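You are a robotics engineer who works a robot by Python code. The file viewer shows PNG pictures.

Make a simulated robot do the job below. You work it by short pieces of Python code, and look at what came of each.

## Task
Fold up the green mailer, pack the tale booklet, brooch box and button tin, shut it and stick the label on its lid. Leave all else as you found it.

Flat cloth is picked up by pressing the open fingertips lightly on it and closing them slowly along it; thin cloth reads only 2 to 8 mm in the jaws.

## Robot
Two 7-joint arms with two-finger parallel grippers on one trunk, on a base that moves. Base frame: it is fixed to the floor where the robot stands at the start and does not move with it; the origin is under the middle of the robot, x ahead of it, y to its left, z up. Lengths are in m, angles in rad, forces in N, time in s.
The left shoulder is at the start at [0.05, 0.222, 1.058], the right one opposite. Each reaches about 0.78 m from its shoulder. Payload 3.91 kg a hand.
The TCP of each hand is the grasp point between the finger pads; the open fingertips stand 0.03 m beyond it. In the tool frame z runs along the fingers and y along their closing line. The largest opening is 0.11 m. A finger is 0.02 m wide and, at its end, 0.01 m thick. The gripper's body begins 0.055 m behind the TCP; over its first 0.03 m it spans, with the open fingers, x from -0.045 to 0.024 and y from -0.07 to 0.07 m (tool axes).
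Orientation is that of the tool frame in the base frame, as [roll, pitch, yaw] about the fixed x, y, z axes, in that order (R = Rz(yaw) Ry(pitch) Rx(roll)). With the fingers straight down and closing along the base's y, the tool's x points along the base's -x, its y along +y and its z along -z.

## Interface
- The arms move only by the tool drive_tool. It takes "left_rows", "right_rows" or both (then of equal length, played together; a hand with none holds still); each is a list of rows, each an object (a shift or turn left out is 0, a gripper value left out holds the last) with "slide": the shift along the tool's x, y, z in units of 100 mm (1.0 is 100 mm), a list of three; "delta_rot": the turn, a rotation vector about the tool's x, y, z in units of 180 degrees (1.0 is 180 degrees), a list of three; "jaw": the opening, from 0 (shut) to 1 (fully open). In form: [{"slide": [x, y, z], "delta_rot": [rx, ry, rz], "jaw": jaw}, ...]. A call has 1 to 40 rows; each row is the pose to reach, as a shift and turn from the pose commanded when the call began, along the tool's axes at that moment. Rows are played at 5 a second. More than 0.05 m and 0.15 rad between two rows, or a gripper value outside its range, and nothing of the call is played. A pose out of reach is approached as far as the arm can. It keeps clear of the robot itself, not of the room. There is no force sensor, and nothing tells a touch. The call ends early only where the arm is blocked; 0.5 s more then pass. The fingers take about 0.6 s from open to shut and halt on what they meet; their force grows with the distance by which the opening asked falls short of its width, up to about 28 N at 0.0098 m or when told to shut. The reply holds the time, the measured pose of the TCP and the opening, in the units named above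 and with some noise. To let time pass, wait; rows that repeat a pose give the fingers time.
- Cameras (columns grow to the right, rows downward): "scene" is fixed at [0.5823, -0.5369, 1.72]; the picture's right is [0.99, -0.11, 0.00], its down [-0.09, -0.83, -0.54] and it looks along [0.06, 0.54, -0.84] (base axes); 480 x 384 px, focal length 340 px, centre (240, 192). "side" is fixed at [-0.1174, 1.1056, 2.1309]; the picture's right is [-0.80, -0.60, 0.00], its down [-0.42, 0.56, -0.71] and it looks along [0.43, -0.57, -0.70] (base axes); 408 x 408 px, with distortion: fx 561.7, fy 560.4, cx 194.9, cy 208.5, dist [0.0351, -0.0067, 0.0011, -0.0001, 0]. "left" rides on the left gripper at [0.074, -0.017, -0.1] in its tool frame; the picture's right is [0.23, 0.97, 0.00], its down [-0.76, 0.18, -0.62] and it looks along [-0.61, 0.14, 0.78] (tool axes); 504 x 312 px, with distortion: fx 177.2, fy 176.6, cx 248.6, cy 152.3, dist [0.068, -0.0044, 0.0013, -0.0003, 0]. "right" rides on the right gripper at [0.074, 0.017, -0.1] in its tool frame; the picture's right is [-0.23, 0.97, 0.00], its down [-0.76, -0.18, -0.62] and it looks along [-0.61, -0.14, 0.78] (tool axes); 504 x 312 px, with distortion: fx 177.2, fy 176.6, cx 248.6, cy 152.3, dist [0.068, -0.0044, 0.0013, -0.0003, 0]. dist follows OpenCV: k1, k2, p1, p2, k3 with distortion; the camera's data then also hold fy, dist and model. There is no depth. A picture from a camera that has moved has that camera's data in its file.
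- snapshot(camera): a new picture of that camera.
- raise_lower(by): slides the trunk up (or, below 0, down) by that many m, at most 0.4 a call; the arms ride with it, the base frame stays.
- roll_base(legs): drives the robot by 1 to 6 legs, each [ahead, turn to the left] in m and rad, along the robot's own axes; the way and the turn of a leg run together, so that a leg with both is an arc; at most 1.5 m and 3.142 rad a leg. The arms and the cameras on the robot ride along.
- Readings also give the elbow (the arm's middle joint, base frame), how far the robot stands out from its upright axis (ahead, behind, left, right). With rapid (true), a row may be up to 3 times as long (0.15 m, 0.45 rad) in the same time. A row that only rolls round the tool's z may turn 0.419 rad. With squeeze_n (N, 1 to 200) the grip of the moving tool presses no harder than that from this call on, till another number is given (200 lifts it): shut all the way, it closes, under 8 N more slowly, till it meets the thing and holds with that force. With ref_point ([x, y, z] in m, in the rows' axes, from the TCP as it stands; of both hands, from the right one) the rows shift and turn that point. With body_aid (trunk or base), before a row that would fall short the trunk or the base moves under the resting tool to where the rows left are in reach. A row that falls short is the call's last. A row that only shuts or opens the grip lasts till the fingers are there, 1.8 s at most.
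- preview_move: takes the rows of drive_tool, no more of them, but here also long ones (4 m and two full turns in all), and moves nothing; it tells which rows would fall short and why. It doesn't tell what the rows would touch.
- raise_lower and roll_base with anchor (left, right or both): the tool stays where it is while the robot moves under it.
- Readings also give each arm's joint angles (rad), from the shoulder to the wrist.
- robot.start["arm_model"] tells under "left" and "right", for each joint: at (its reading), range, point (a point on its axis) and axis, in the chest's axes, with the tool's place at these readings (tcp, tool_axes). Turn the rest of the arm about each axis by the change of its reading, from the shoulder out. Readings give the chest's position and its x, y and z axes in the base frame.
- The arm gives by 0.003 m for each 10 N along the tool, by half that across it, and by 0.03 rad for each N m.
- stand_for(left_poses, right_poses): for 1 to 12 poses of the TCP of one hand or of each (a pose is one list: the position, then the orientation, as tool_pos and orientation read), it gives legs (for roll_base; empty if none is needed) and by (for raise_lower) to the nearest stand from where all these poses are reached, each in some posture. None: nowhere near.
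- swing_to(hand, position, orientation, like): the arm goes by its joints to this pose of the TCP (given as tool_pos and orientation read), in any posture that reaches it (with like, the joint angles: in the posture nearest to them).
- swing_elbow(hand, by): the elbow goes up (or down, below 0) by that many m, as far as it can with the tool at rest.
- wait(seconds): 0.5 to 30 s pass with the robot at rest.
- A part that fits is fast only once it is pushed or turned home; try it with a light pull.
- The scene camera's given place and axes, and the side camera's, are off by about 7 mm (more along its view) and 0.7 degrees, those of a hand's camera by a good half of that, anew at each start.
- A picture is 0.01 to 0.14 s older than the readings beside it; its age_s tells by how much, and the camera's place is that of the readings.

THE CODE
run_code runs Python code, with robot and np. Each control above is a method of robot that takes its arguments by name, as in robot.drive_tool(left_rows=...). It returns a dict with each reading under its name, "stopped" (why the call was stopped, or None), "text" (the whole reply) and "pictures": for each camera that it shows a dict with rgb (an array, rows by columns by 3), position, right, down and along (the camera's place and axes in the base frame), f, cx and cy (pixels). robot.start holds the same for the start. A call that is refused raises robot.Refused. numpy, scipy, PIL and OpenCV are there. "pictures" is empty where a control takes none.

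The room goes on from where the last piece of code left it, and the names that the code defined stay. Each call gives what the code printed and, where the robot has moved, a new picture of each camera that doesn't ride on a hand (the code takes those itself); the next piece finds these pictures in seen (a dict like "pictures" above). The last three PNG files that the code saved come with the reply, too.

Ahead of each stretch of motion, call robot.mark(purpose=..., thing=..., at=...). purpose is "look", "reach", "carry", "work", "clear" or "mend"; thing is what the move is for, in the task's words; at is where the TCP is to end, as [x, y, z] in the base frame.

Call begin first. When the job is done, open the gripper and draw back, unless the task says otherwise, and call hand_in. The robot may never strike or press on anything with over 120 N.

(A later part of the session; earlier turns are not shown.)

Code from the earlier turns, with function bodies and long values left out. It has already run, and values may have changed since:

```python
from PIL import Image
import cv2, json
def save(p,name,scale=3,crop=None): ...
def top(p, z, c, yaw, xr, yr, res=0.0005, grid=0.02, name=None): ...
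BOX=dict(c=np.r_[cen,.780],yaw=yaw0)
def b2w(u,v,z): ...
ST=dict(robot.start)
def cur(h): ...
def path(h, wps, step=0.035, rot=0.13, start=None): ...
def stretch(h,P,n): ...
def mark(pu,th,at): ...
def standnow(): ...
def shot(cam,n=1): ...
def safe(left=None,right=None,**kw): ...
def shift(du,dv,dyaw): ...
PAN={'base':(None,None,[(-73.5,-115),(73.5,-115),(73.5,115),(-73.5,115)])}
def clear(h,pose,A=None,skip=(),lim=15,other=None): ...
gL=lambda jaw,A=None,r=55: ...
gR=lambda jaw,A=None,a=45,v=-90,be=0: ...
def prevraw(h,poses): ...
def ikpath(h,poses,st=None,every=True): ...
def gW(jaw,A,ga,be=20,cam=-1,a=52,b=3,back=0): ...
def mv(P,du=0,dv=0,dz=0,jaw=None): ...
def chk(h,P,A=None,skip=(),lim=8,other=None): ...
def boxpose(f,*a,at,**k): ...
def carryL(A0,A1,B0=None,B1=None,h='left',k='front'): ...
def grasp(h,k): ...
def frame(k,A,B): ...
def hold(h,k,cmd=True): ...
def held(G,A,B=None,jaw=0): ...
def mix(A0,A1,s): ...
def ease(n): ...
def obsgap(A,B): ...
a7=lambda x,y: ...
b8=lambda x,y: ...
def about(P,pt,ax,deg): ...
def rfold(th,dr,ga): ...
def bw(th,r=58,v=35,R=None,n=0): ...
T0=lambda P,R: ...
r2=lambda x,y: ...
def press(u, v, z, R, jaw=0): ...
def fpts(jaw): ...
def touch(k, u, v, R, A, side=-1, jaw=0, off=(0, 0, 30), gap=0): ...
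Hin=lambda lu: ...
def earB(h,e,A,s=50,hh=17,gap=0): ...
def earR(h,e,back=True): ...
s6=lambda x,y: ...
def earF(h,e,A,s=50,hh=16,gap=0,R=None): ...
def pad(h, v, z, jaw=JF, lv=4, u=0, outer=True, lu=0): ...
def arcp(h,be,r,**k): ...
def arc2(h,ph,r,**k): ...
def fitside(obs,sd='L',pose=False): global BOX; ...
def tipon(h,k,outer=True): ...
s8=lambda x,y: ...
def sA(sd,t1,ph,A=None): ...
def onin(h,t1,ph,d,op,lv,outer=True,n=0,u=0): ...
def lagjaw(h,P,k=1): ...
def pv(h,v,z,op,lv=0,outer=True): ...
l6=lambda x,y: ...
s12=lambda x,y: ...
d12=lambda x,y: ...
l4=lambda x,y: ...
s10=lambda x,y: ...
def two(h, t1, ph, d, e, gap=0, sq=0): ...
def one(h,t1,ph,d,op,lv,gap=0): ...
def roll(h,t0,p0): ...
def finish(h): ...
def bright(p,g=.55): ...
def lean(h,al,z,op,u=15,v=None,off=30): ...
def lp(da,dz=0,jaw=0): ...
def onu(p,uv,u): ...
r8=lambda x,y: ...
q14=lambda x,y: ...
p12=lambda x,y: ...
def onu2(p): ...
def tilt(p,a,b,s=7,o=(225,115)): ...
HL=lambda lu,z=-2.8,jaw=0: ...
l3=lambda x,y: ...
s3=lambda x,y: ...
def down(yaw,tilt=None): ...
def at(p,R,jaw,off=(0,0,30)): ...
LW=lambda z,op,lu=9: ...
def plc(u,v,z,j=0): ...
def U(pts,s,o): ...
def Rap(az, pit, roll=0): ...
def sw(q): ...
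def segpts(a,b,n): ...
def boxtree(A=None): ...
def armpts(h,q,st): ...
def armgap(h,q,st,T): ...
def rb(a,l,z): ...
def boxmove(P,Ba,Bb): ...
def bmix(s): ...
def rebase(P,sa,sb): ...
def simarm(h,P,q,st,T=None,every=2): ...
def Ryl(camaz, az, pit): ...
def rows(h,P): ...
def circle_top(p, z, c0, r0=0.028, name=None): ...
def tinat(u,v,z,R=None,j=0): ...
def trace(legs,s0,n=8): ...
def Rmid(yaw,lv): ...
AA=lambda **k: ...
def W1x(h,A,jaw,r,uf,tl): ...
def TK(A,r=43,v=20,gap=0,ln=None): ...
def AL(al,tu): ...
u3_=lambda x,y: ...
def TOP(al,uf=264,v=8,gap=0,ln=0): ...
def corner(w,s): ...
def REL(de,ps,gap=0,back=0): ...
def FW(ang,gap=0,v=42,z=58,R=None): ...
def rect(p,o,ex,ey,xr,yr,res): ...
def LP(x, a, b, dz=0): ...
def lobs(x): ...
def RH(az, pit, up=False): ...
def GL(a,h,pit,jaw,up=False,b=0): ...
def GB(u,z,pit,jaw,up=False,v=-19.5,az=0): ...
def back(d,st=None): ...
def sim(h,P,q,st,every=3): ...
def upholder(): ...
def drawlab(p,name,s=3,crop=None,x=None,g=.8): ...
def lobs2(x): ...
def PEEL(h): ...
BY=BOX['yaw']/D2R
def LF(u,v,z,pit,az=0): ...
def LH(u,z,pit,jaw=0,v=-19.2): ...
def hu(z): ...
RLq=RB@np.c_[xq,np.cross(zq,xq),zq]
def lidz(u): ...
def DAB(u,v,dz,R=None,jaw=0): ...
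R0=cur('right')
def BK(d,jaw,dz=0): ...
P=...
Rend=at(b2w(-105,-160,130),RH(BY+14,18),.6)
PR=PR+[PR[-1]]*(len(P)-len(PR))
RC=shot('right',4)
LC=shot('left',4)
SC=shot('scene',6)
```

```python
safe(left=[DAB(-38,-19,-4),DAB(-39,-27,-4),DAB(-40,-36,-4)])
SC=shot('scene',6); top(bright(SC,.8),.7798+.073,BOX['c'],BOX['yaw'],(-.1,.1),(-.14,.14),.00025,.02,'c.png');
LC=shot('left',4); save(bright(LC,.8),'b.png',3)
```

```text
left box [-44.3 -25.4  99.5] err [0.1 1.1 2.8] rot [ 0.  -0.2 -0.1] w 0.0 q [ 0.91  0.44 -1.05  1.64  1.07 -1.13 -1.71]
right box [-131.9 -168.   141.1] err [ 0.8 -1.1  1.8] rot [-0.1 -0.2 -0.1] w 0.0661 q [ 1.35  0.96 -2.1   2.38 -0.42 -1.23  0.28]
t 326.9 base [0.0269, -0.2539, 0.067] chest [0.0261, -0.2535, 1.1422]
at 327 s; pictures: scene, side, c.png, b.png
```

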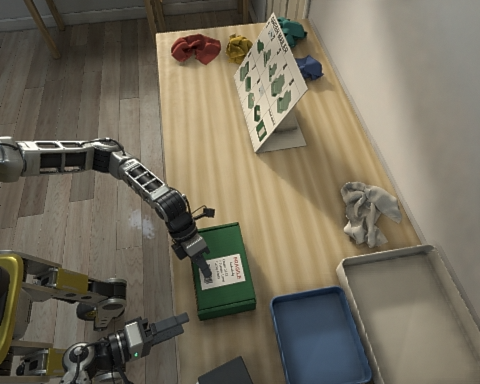

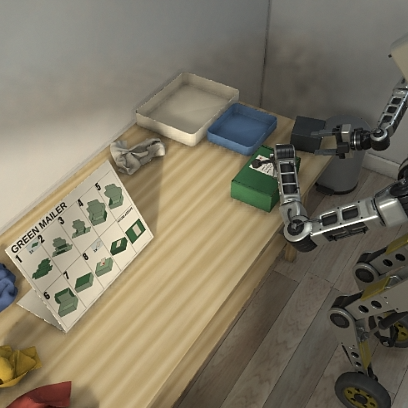

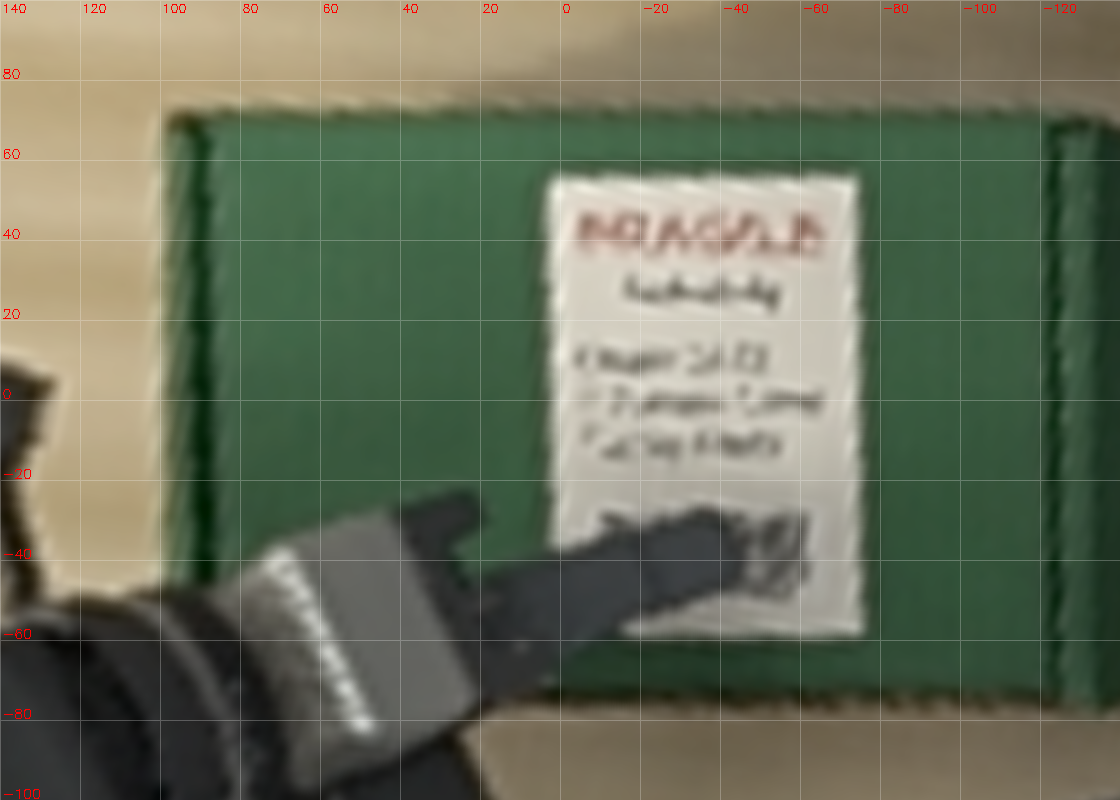

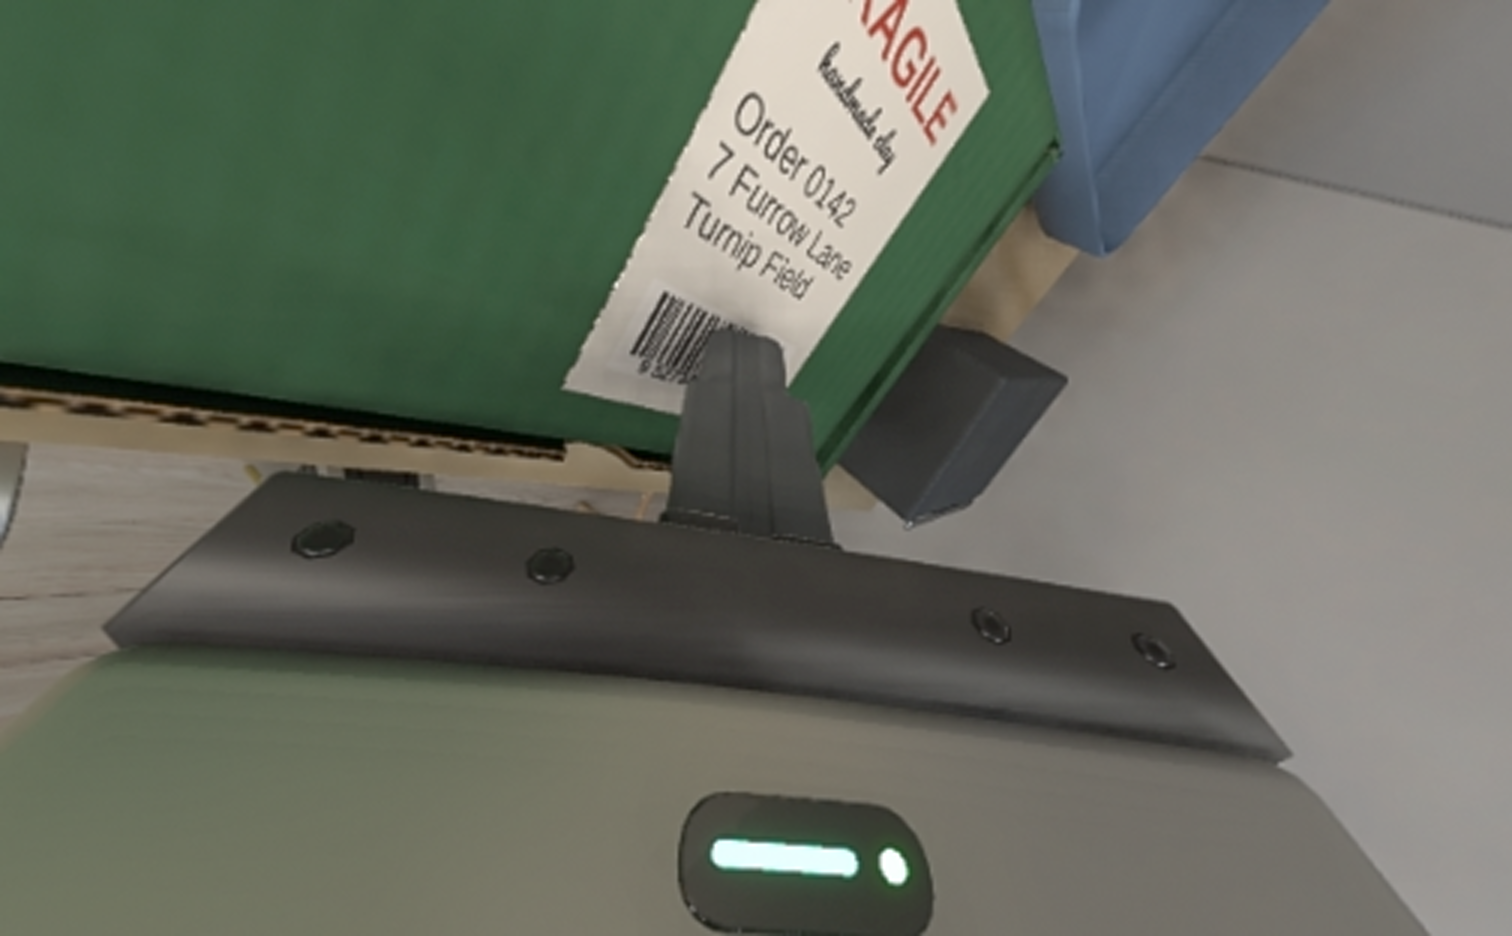

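```python
shift(-2,-16.2,0)
P=[DAB(-38,-19,1),DAB(-38,-21,6)]; last=(-38,-19)
for u,v in((-41,-44),(41,-44),(41,6),(-41,6)):
    d=np.hypot(u-last[0],v-last[1]); n=int(np.ceil(d/35))
    P+=[DAB(last[0]+(u-last[0])*k/n,last[1]+(v-last[1])*k/n,8 if k<n else 5) for k in range(1,n+1)]
    P+=[DAB(u,v,-1),DAB(u,v,-5.5),DAB(u,v,-5.5),DAB(u,v,-1),DAB(u,v,5)]; last=(u,v)
print(len(P)); chk('left',P,lim=20,skip=tuple(PAN)+('label',),other=[cur('right')])
mark('work','label: press its corners down',DAB(-41,6,0)[0])
safe(left=P)
Lend=at(b2w(-45,150,170),RLq,.6)
PL=path('left',[DAB(-42,20,30,jaw=.05),Lend],step=.035); chk('left',PL,lim=8,skip=('label',))
mark('clear','mailer',Lend[0]); safe(left=PL)
SC=shot('scene',8); top(bright(SC,.8),.7798+.073,BOX['c'],BOX['yaw'],(-.1,.1),(-.14,.14),.00025,.02,'c.png');
LC=shot('left',4); save(bright(LC,.8),'b.png',3); RC=shot('right',4); save(bright(RC,.7),'a.png',3)
```

```text
31
left box [-45.5  16.6 105.3] err [-0.1  1.1 -0.4] rot [ 0.   0.1 -0.3] w 0.0 q [ 0.9   0.51 -1.02  1.69  1.12 -1.13 -1.74]
right box [-129.7 -151.8  140.8] err [ 1.  -1.1  1.5] rot [-0.1 -0.2 -0.1] w 0.0661 q [ 1.34  0.95 -2.1   2.37 -0.43 -1.23  0.29]
t 333.4 base [0.0269, -0.2539, 0.067] chest [0.0273, -0.2544, 1.1434]
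left box [-54.7 167.5 196.5] err [-1.9  0.8  2.8] rot [-0.1 -0.2 -0.1] w 0.0662 q [ 0.92  0.92 -0.78  1.84  1.5  -1.28 -1.96]
right box [-129.4 -151.9  138.9] err [ 1.3 -1.2 -0.4] rot [-0.1 -0.2 -0.1] w 0.0661 q [ 1.34  0.95 -2.1   2.37 -0.43 -1.23  0.29]
t 335.2 base [0.0269, -0.2539, 0.067] chest [0.0273, -0.2544, 1.1435]
at 335 s; pictures: scene, side, c.png, b.png, a.png
```

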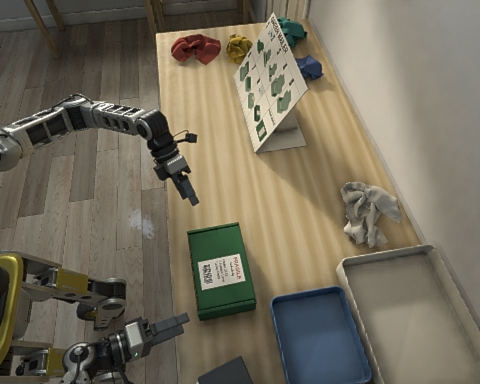

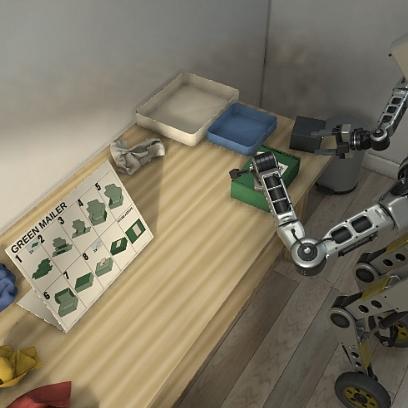

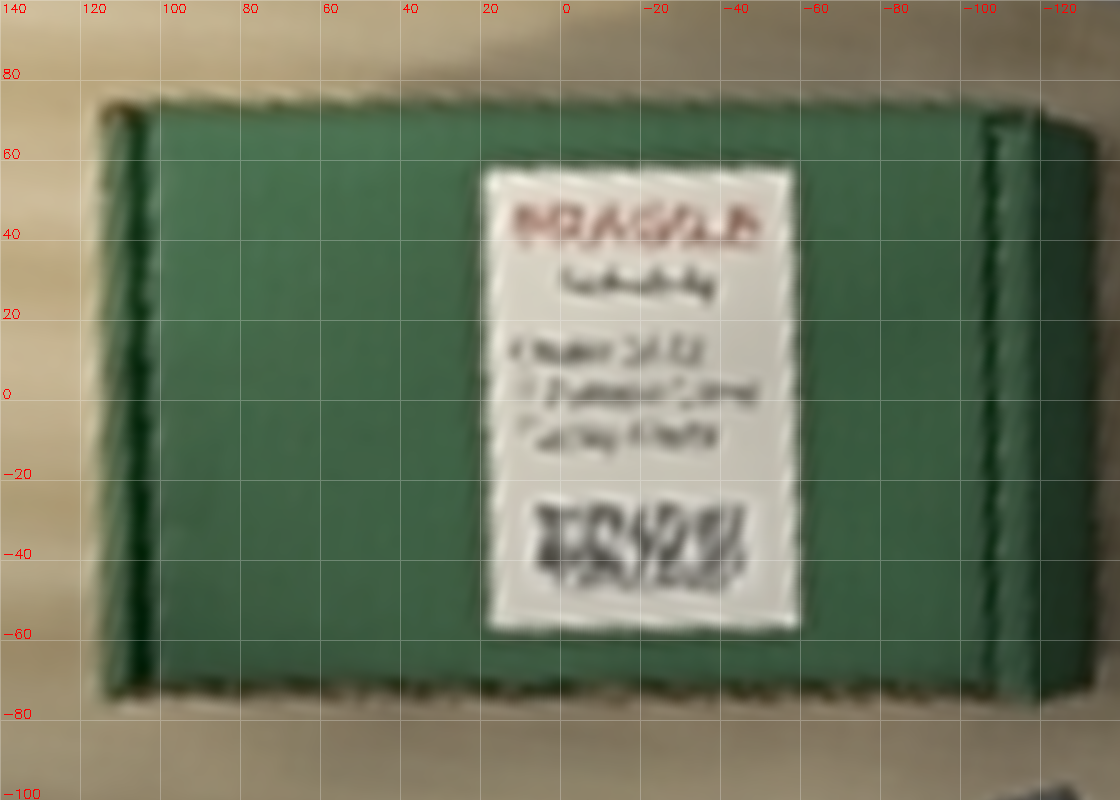

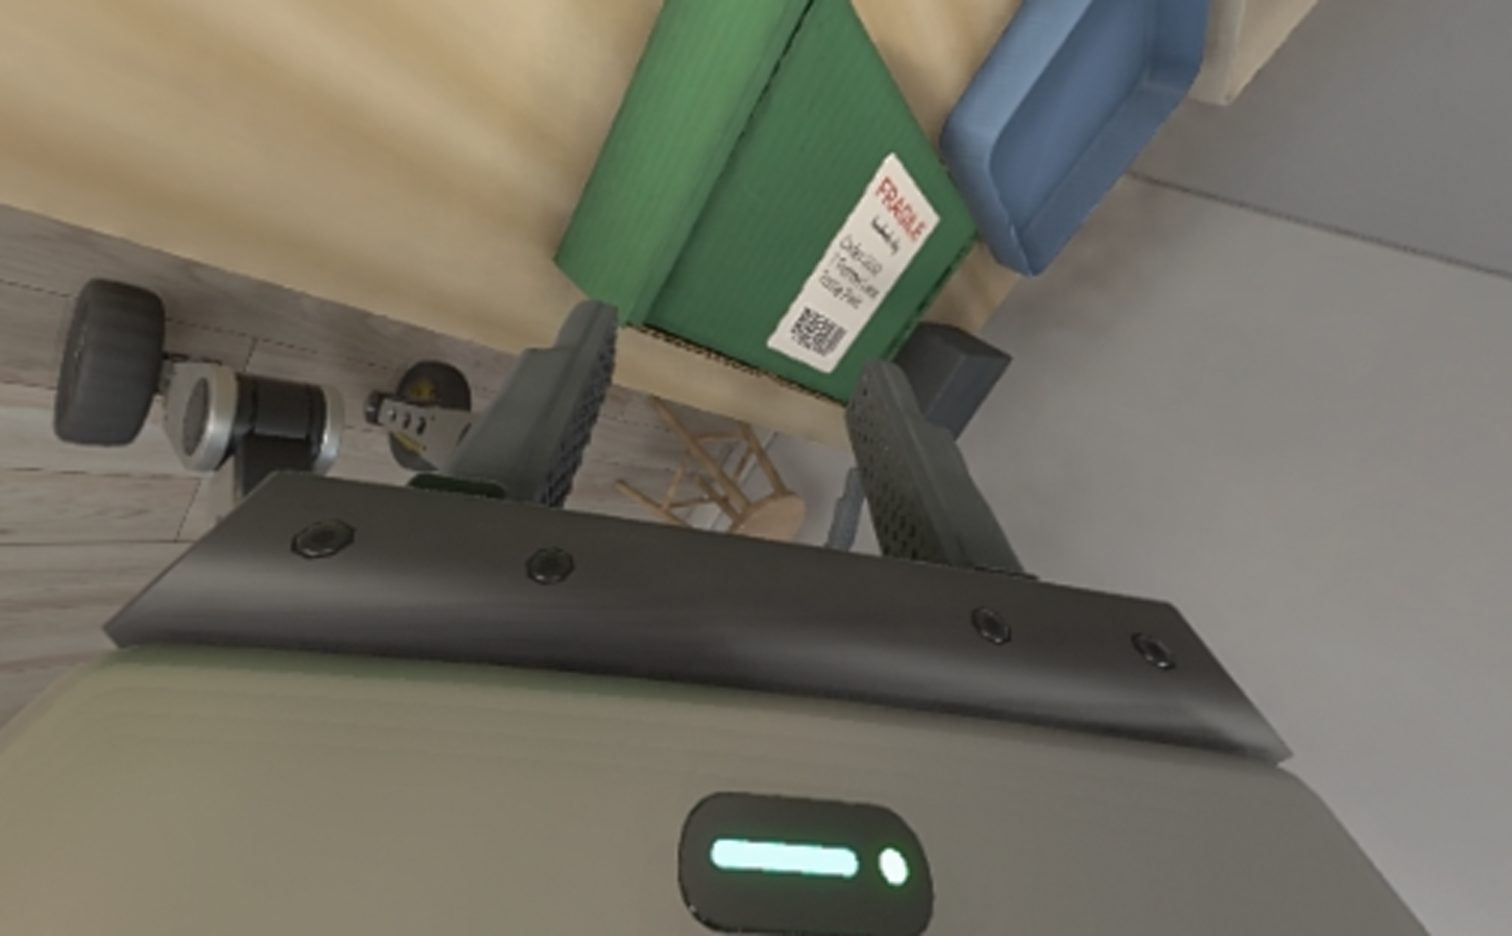

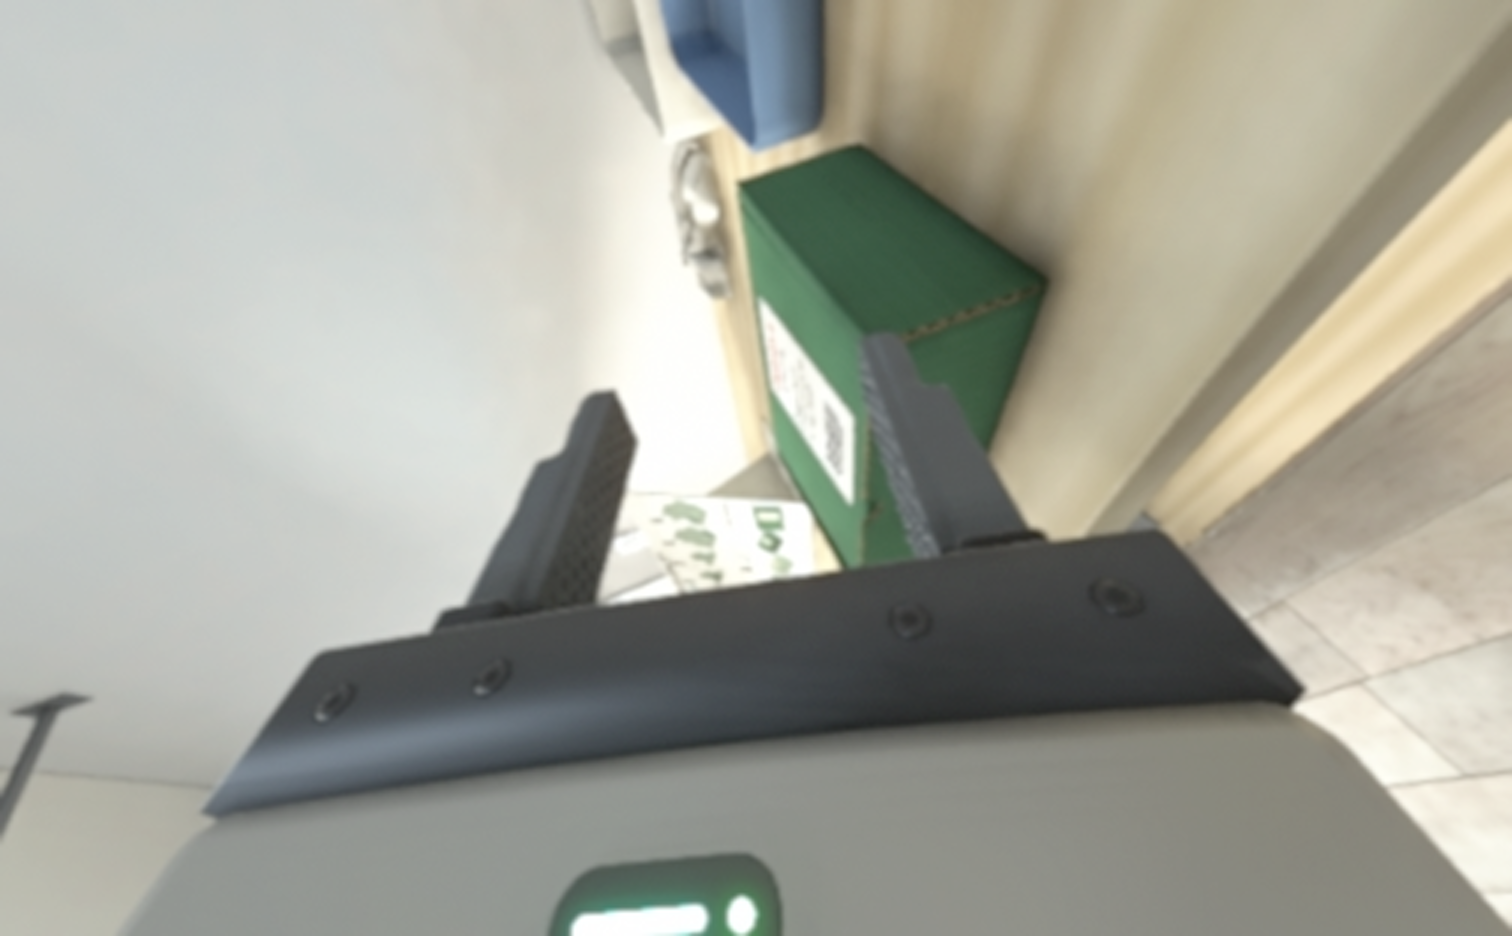

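```python
Rend=at(b2w(-85,-205,200),RH(BY+10,32),.6)
PR=path('right',[Rend],step=.03); sim('right',PR,np.array(ST['right_joint angles']),standnow(),1); chk('right',PR,lim=30,skip=('label',))
mark('clear','mailer',Rend[0]); safe(right=PR)
print(clear('right',cur('right'),lim=90,skip=('label',)),clear('left',cur('left'),lim=90,skip=('label',)))
S9=shot('scene',6); D9=shot('side',6); s0=robot.start['pictures']
Image.fromarray(cv2.resize(np.hstack([s0['scene']['rgb'],S9['rgb']]),None,fx=1.9,fy=1.9,interpolation=cv2.INTER_CUBIC)).save('a.png')
Image.fromarray(cv2.resize(np.hstack([s0['side']['rgb'],D9['rgb']]),None,fx=2.2,fy=2.2,interpolation=cv2.INTER_CUBIC)).save('b.png')
save(bright(shot('right',4),.7),'c.png',3)
```

```text
0 [ 0.458 -0.38   0.938] [ 1.33  1.05 -1.96  2.42 -0.25 -1.16  0.15] 0.0 elb [ 0.27 -0.71  1.1 ] wr [ 0.29 -0.44  1.01] axis gap 0.27
1 [ 0.465 -0.394  0.957] [ 1.37  1.12 -1.86  2.45 -0.04 -1.11  0.04] 0.0 elb [ 0.25 -0.72  1.11] wr [ 0.3  -0.45  1.04] axis gap 0.29
2 [ 0.471 -0.408  0.977] [ 1.42  1.18 -1.77  2.46  0.18 -1.08 -0.08] 0.0 elb [ 0.24 -0.73  1.12] wr [ 0.31 -0.46  1.07] axis gap 0.30
3 [ 0.478 -0.422  0.996] [ 1.49  1.22 -1.7   2.45  0.4  -1.07 -0.2 ] 0.0 elb [ 0.23 -0.74  1.13] wr [ 0.32 -0.47  1.1 ] axis gap 0.31
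left box [-54.6 167.3 196.4] err [-1.8  0.6  2.7] rot [-0.1 -0.2 -0.1] w 0.0662 q [ 0.92  0.92 -0.78  1.84  1.5  -1.28 -1.95]
right box [-111.2 -212.   216. ] err [-1.1 -2.5  0.1] rot [-0.1 -0.3 -0. ] w 0.0661 q [ 1.76  1.21 -2.    2.46  0.37 -1.02 -0.1 ]
t 336.8 base [0.0269, -0.2539, 0.067] chest [0.0273, -0.2544, 1.1435]
[] []
at 337 s; pictures: scene, side, a.png, b.png, c.png
```

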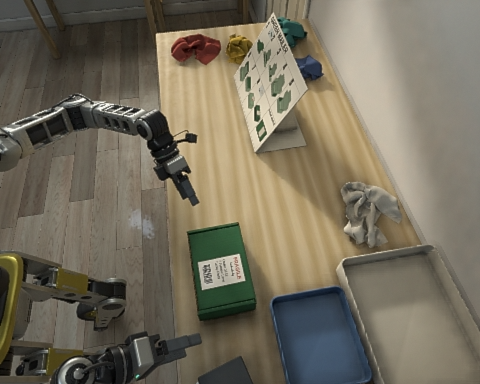

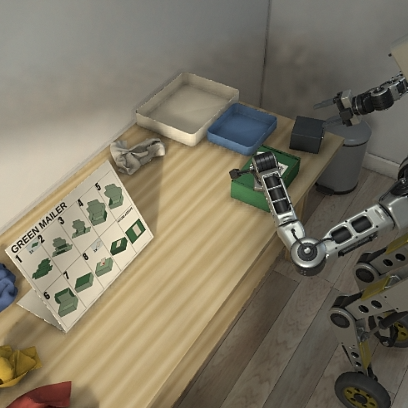

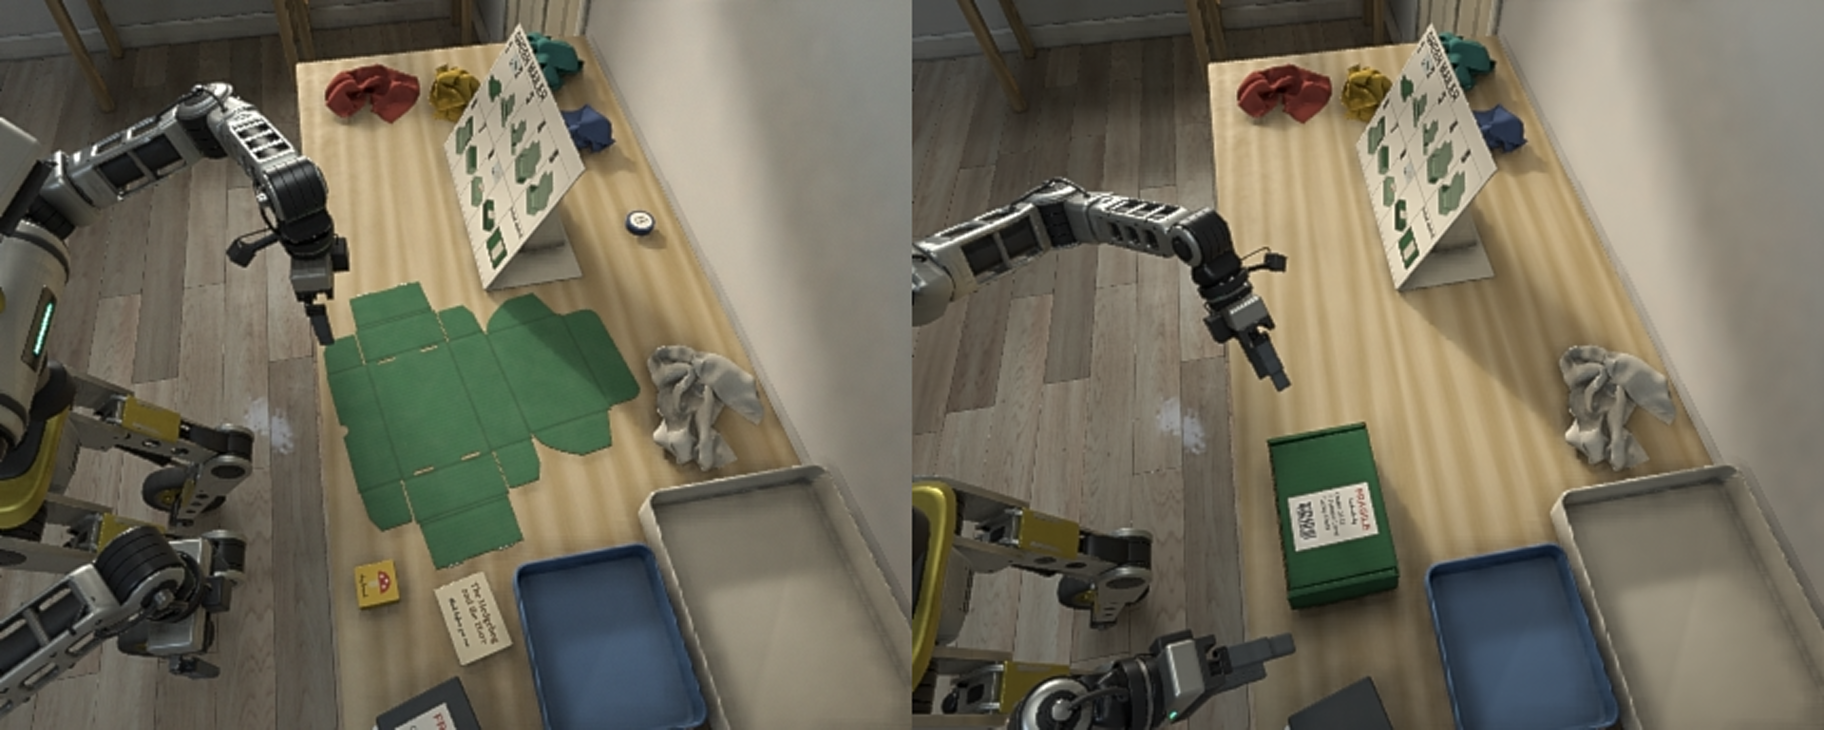

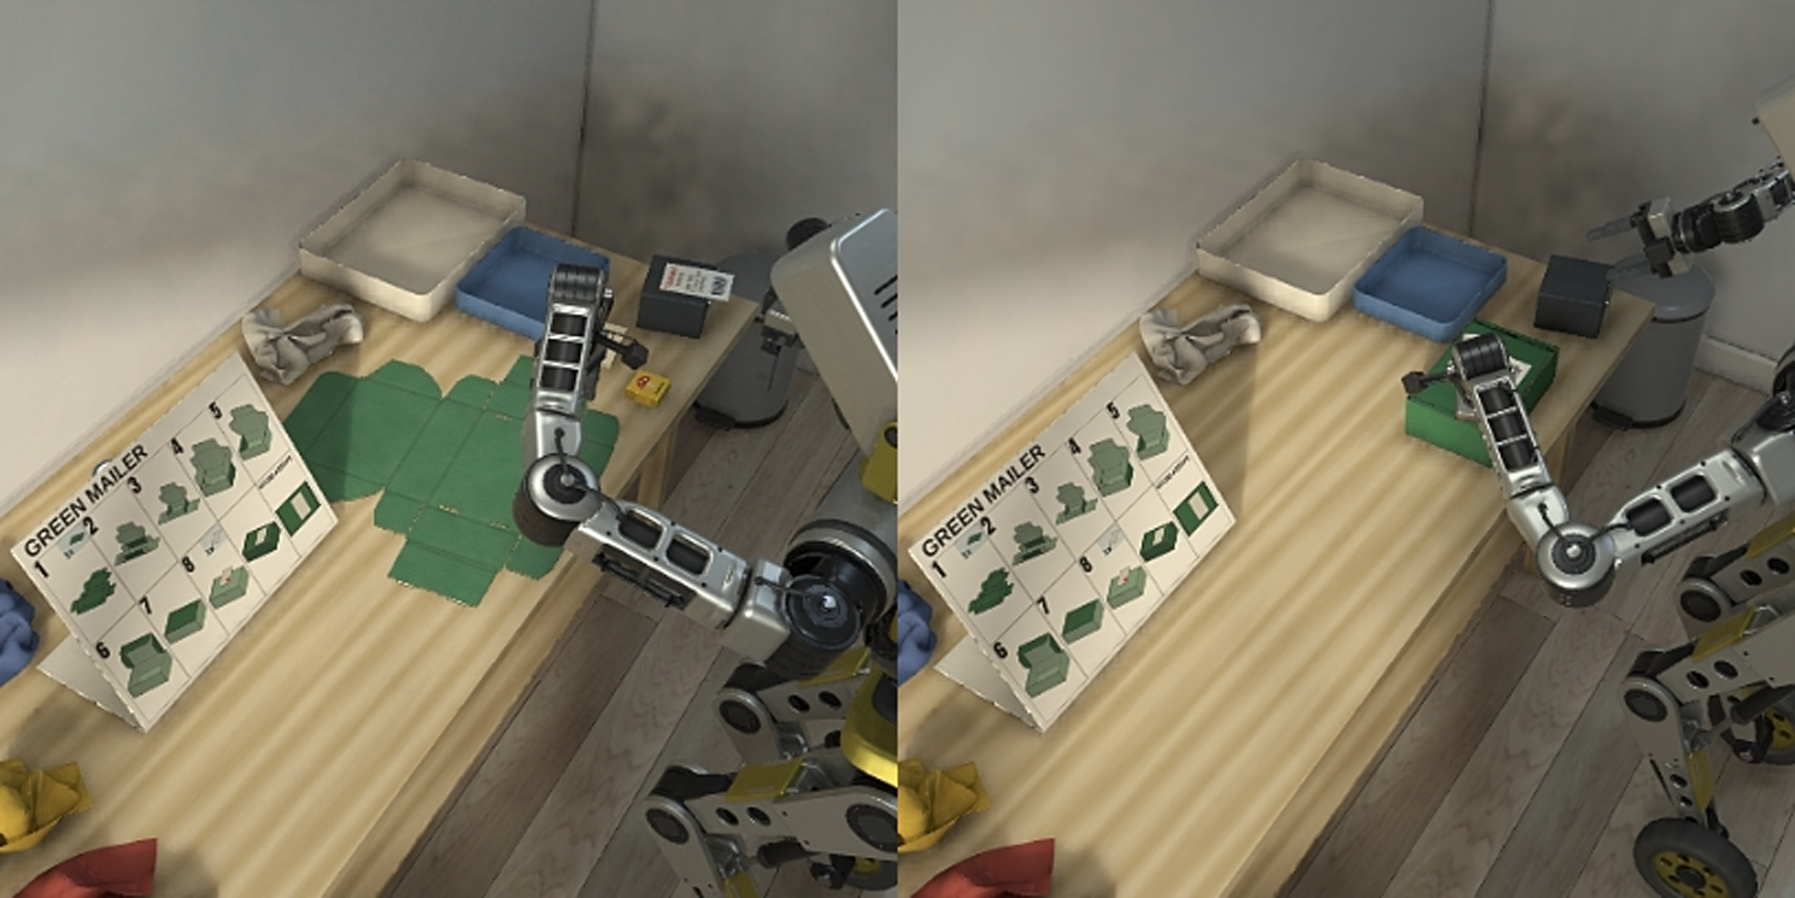

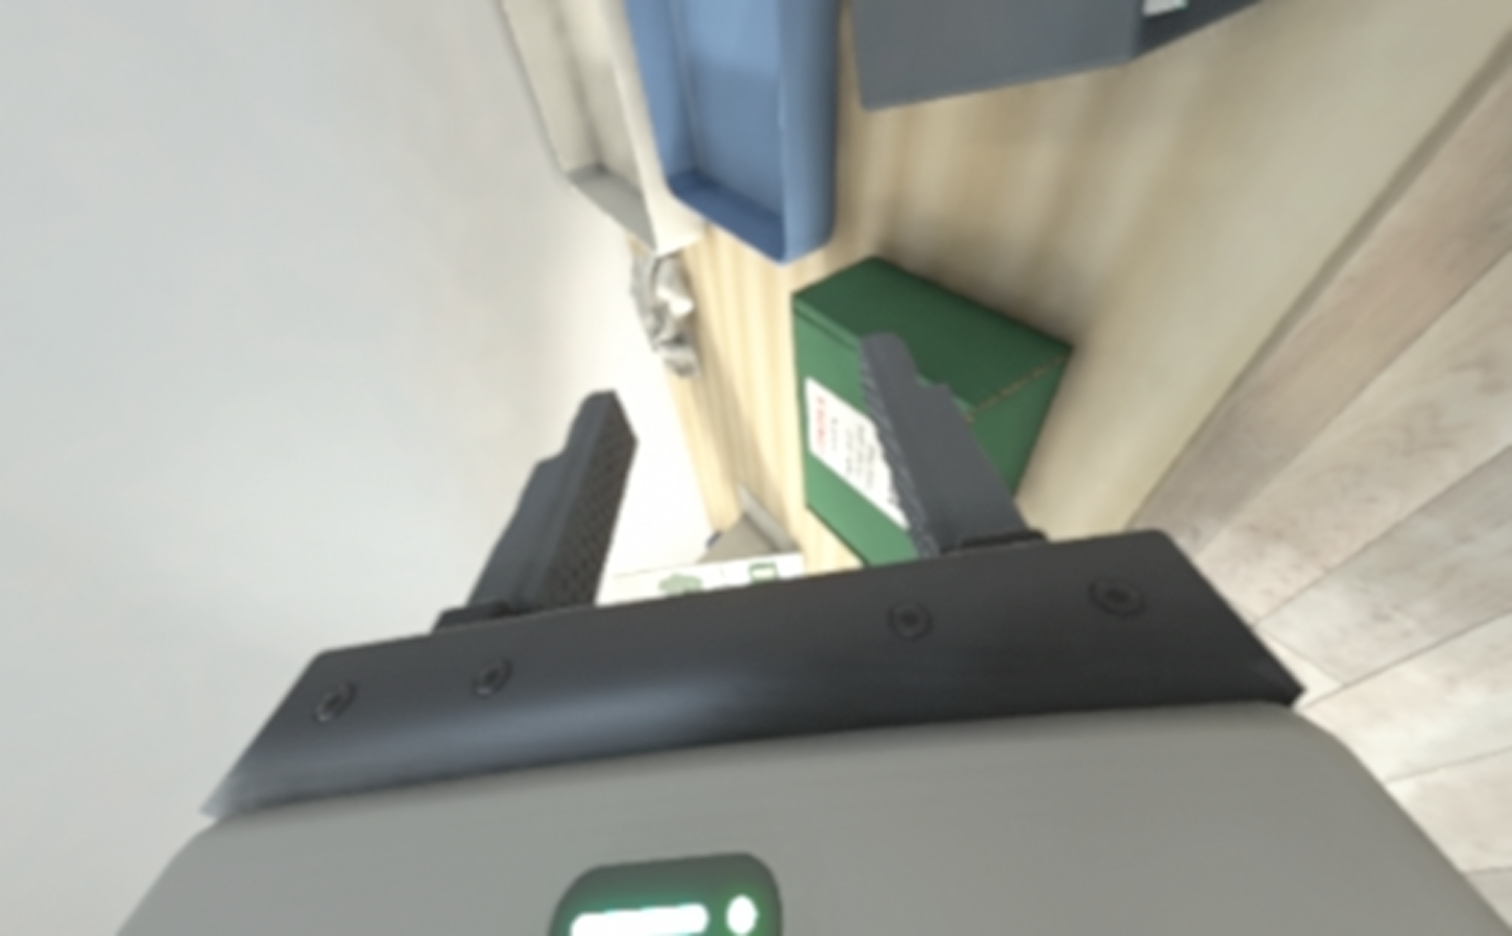

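Request:
hand_in()

```text
Handed in.
```

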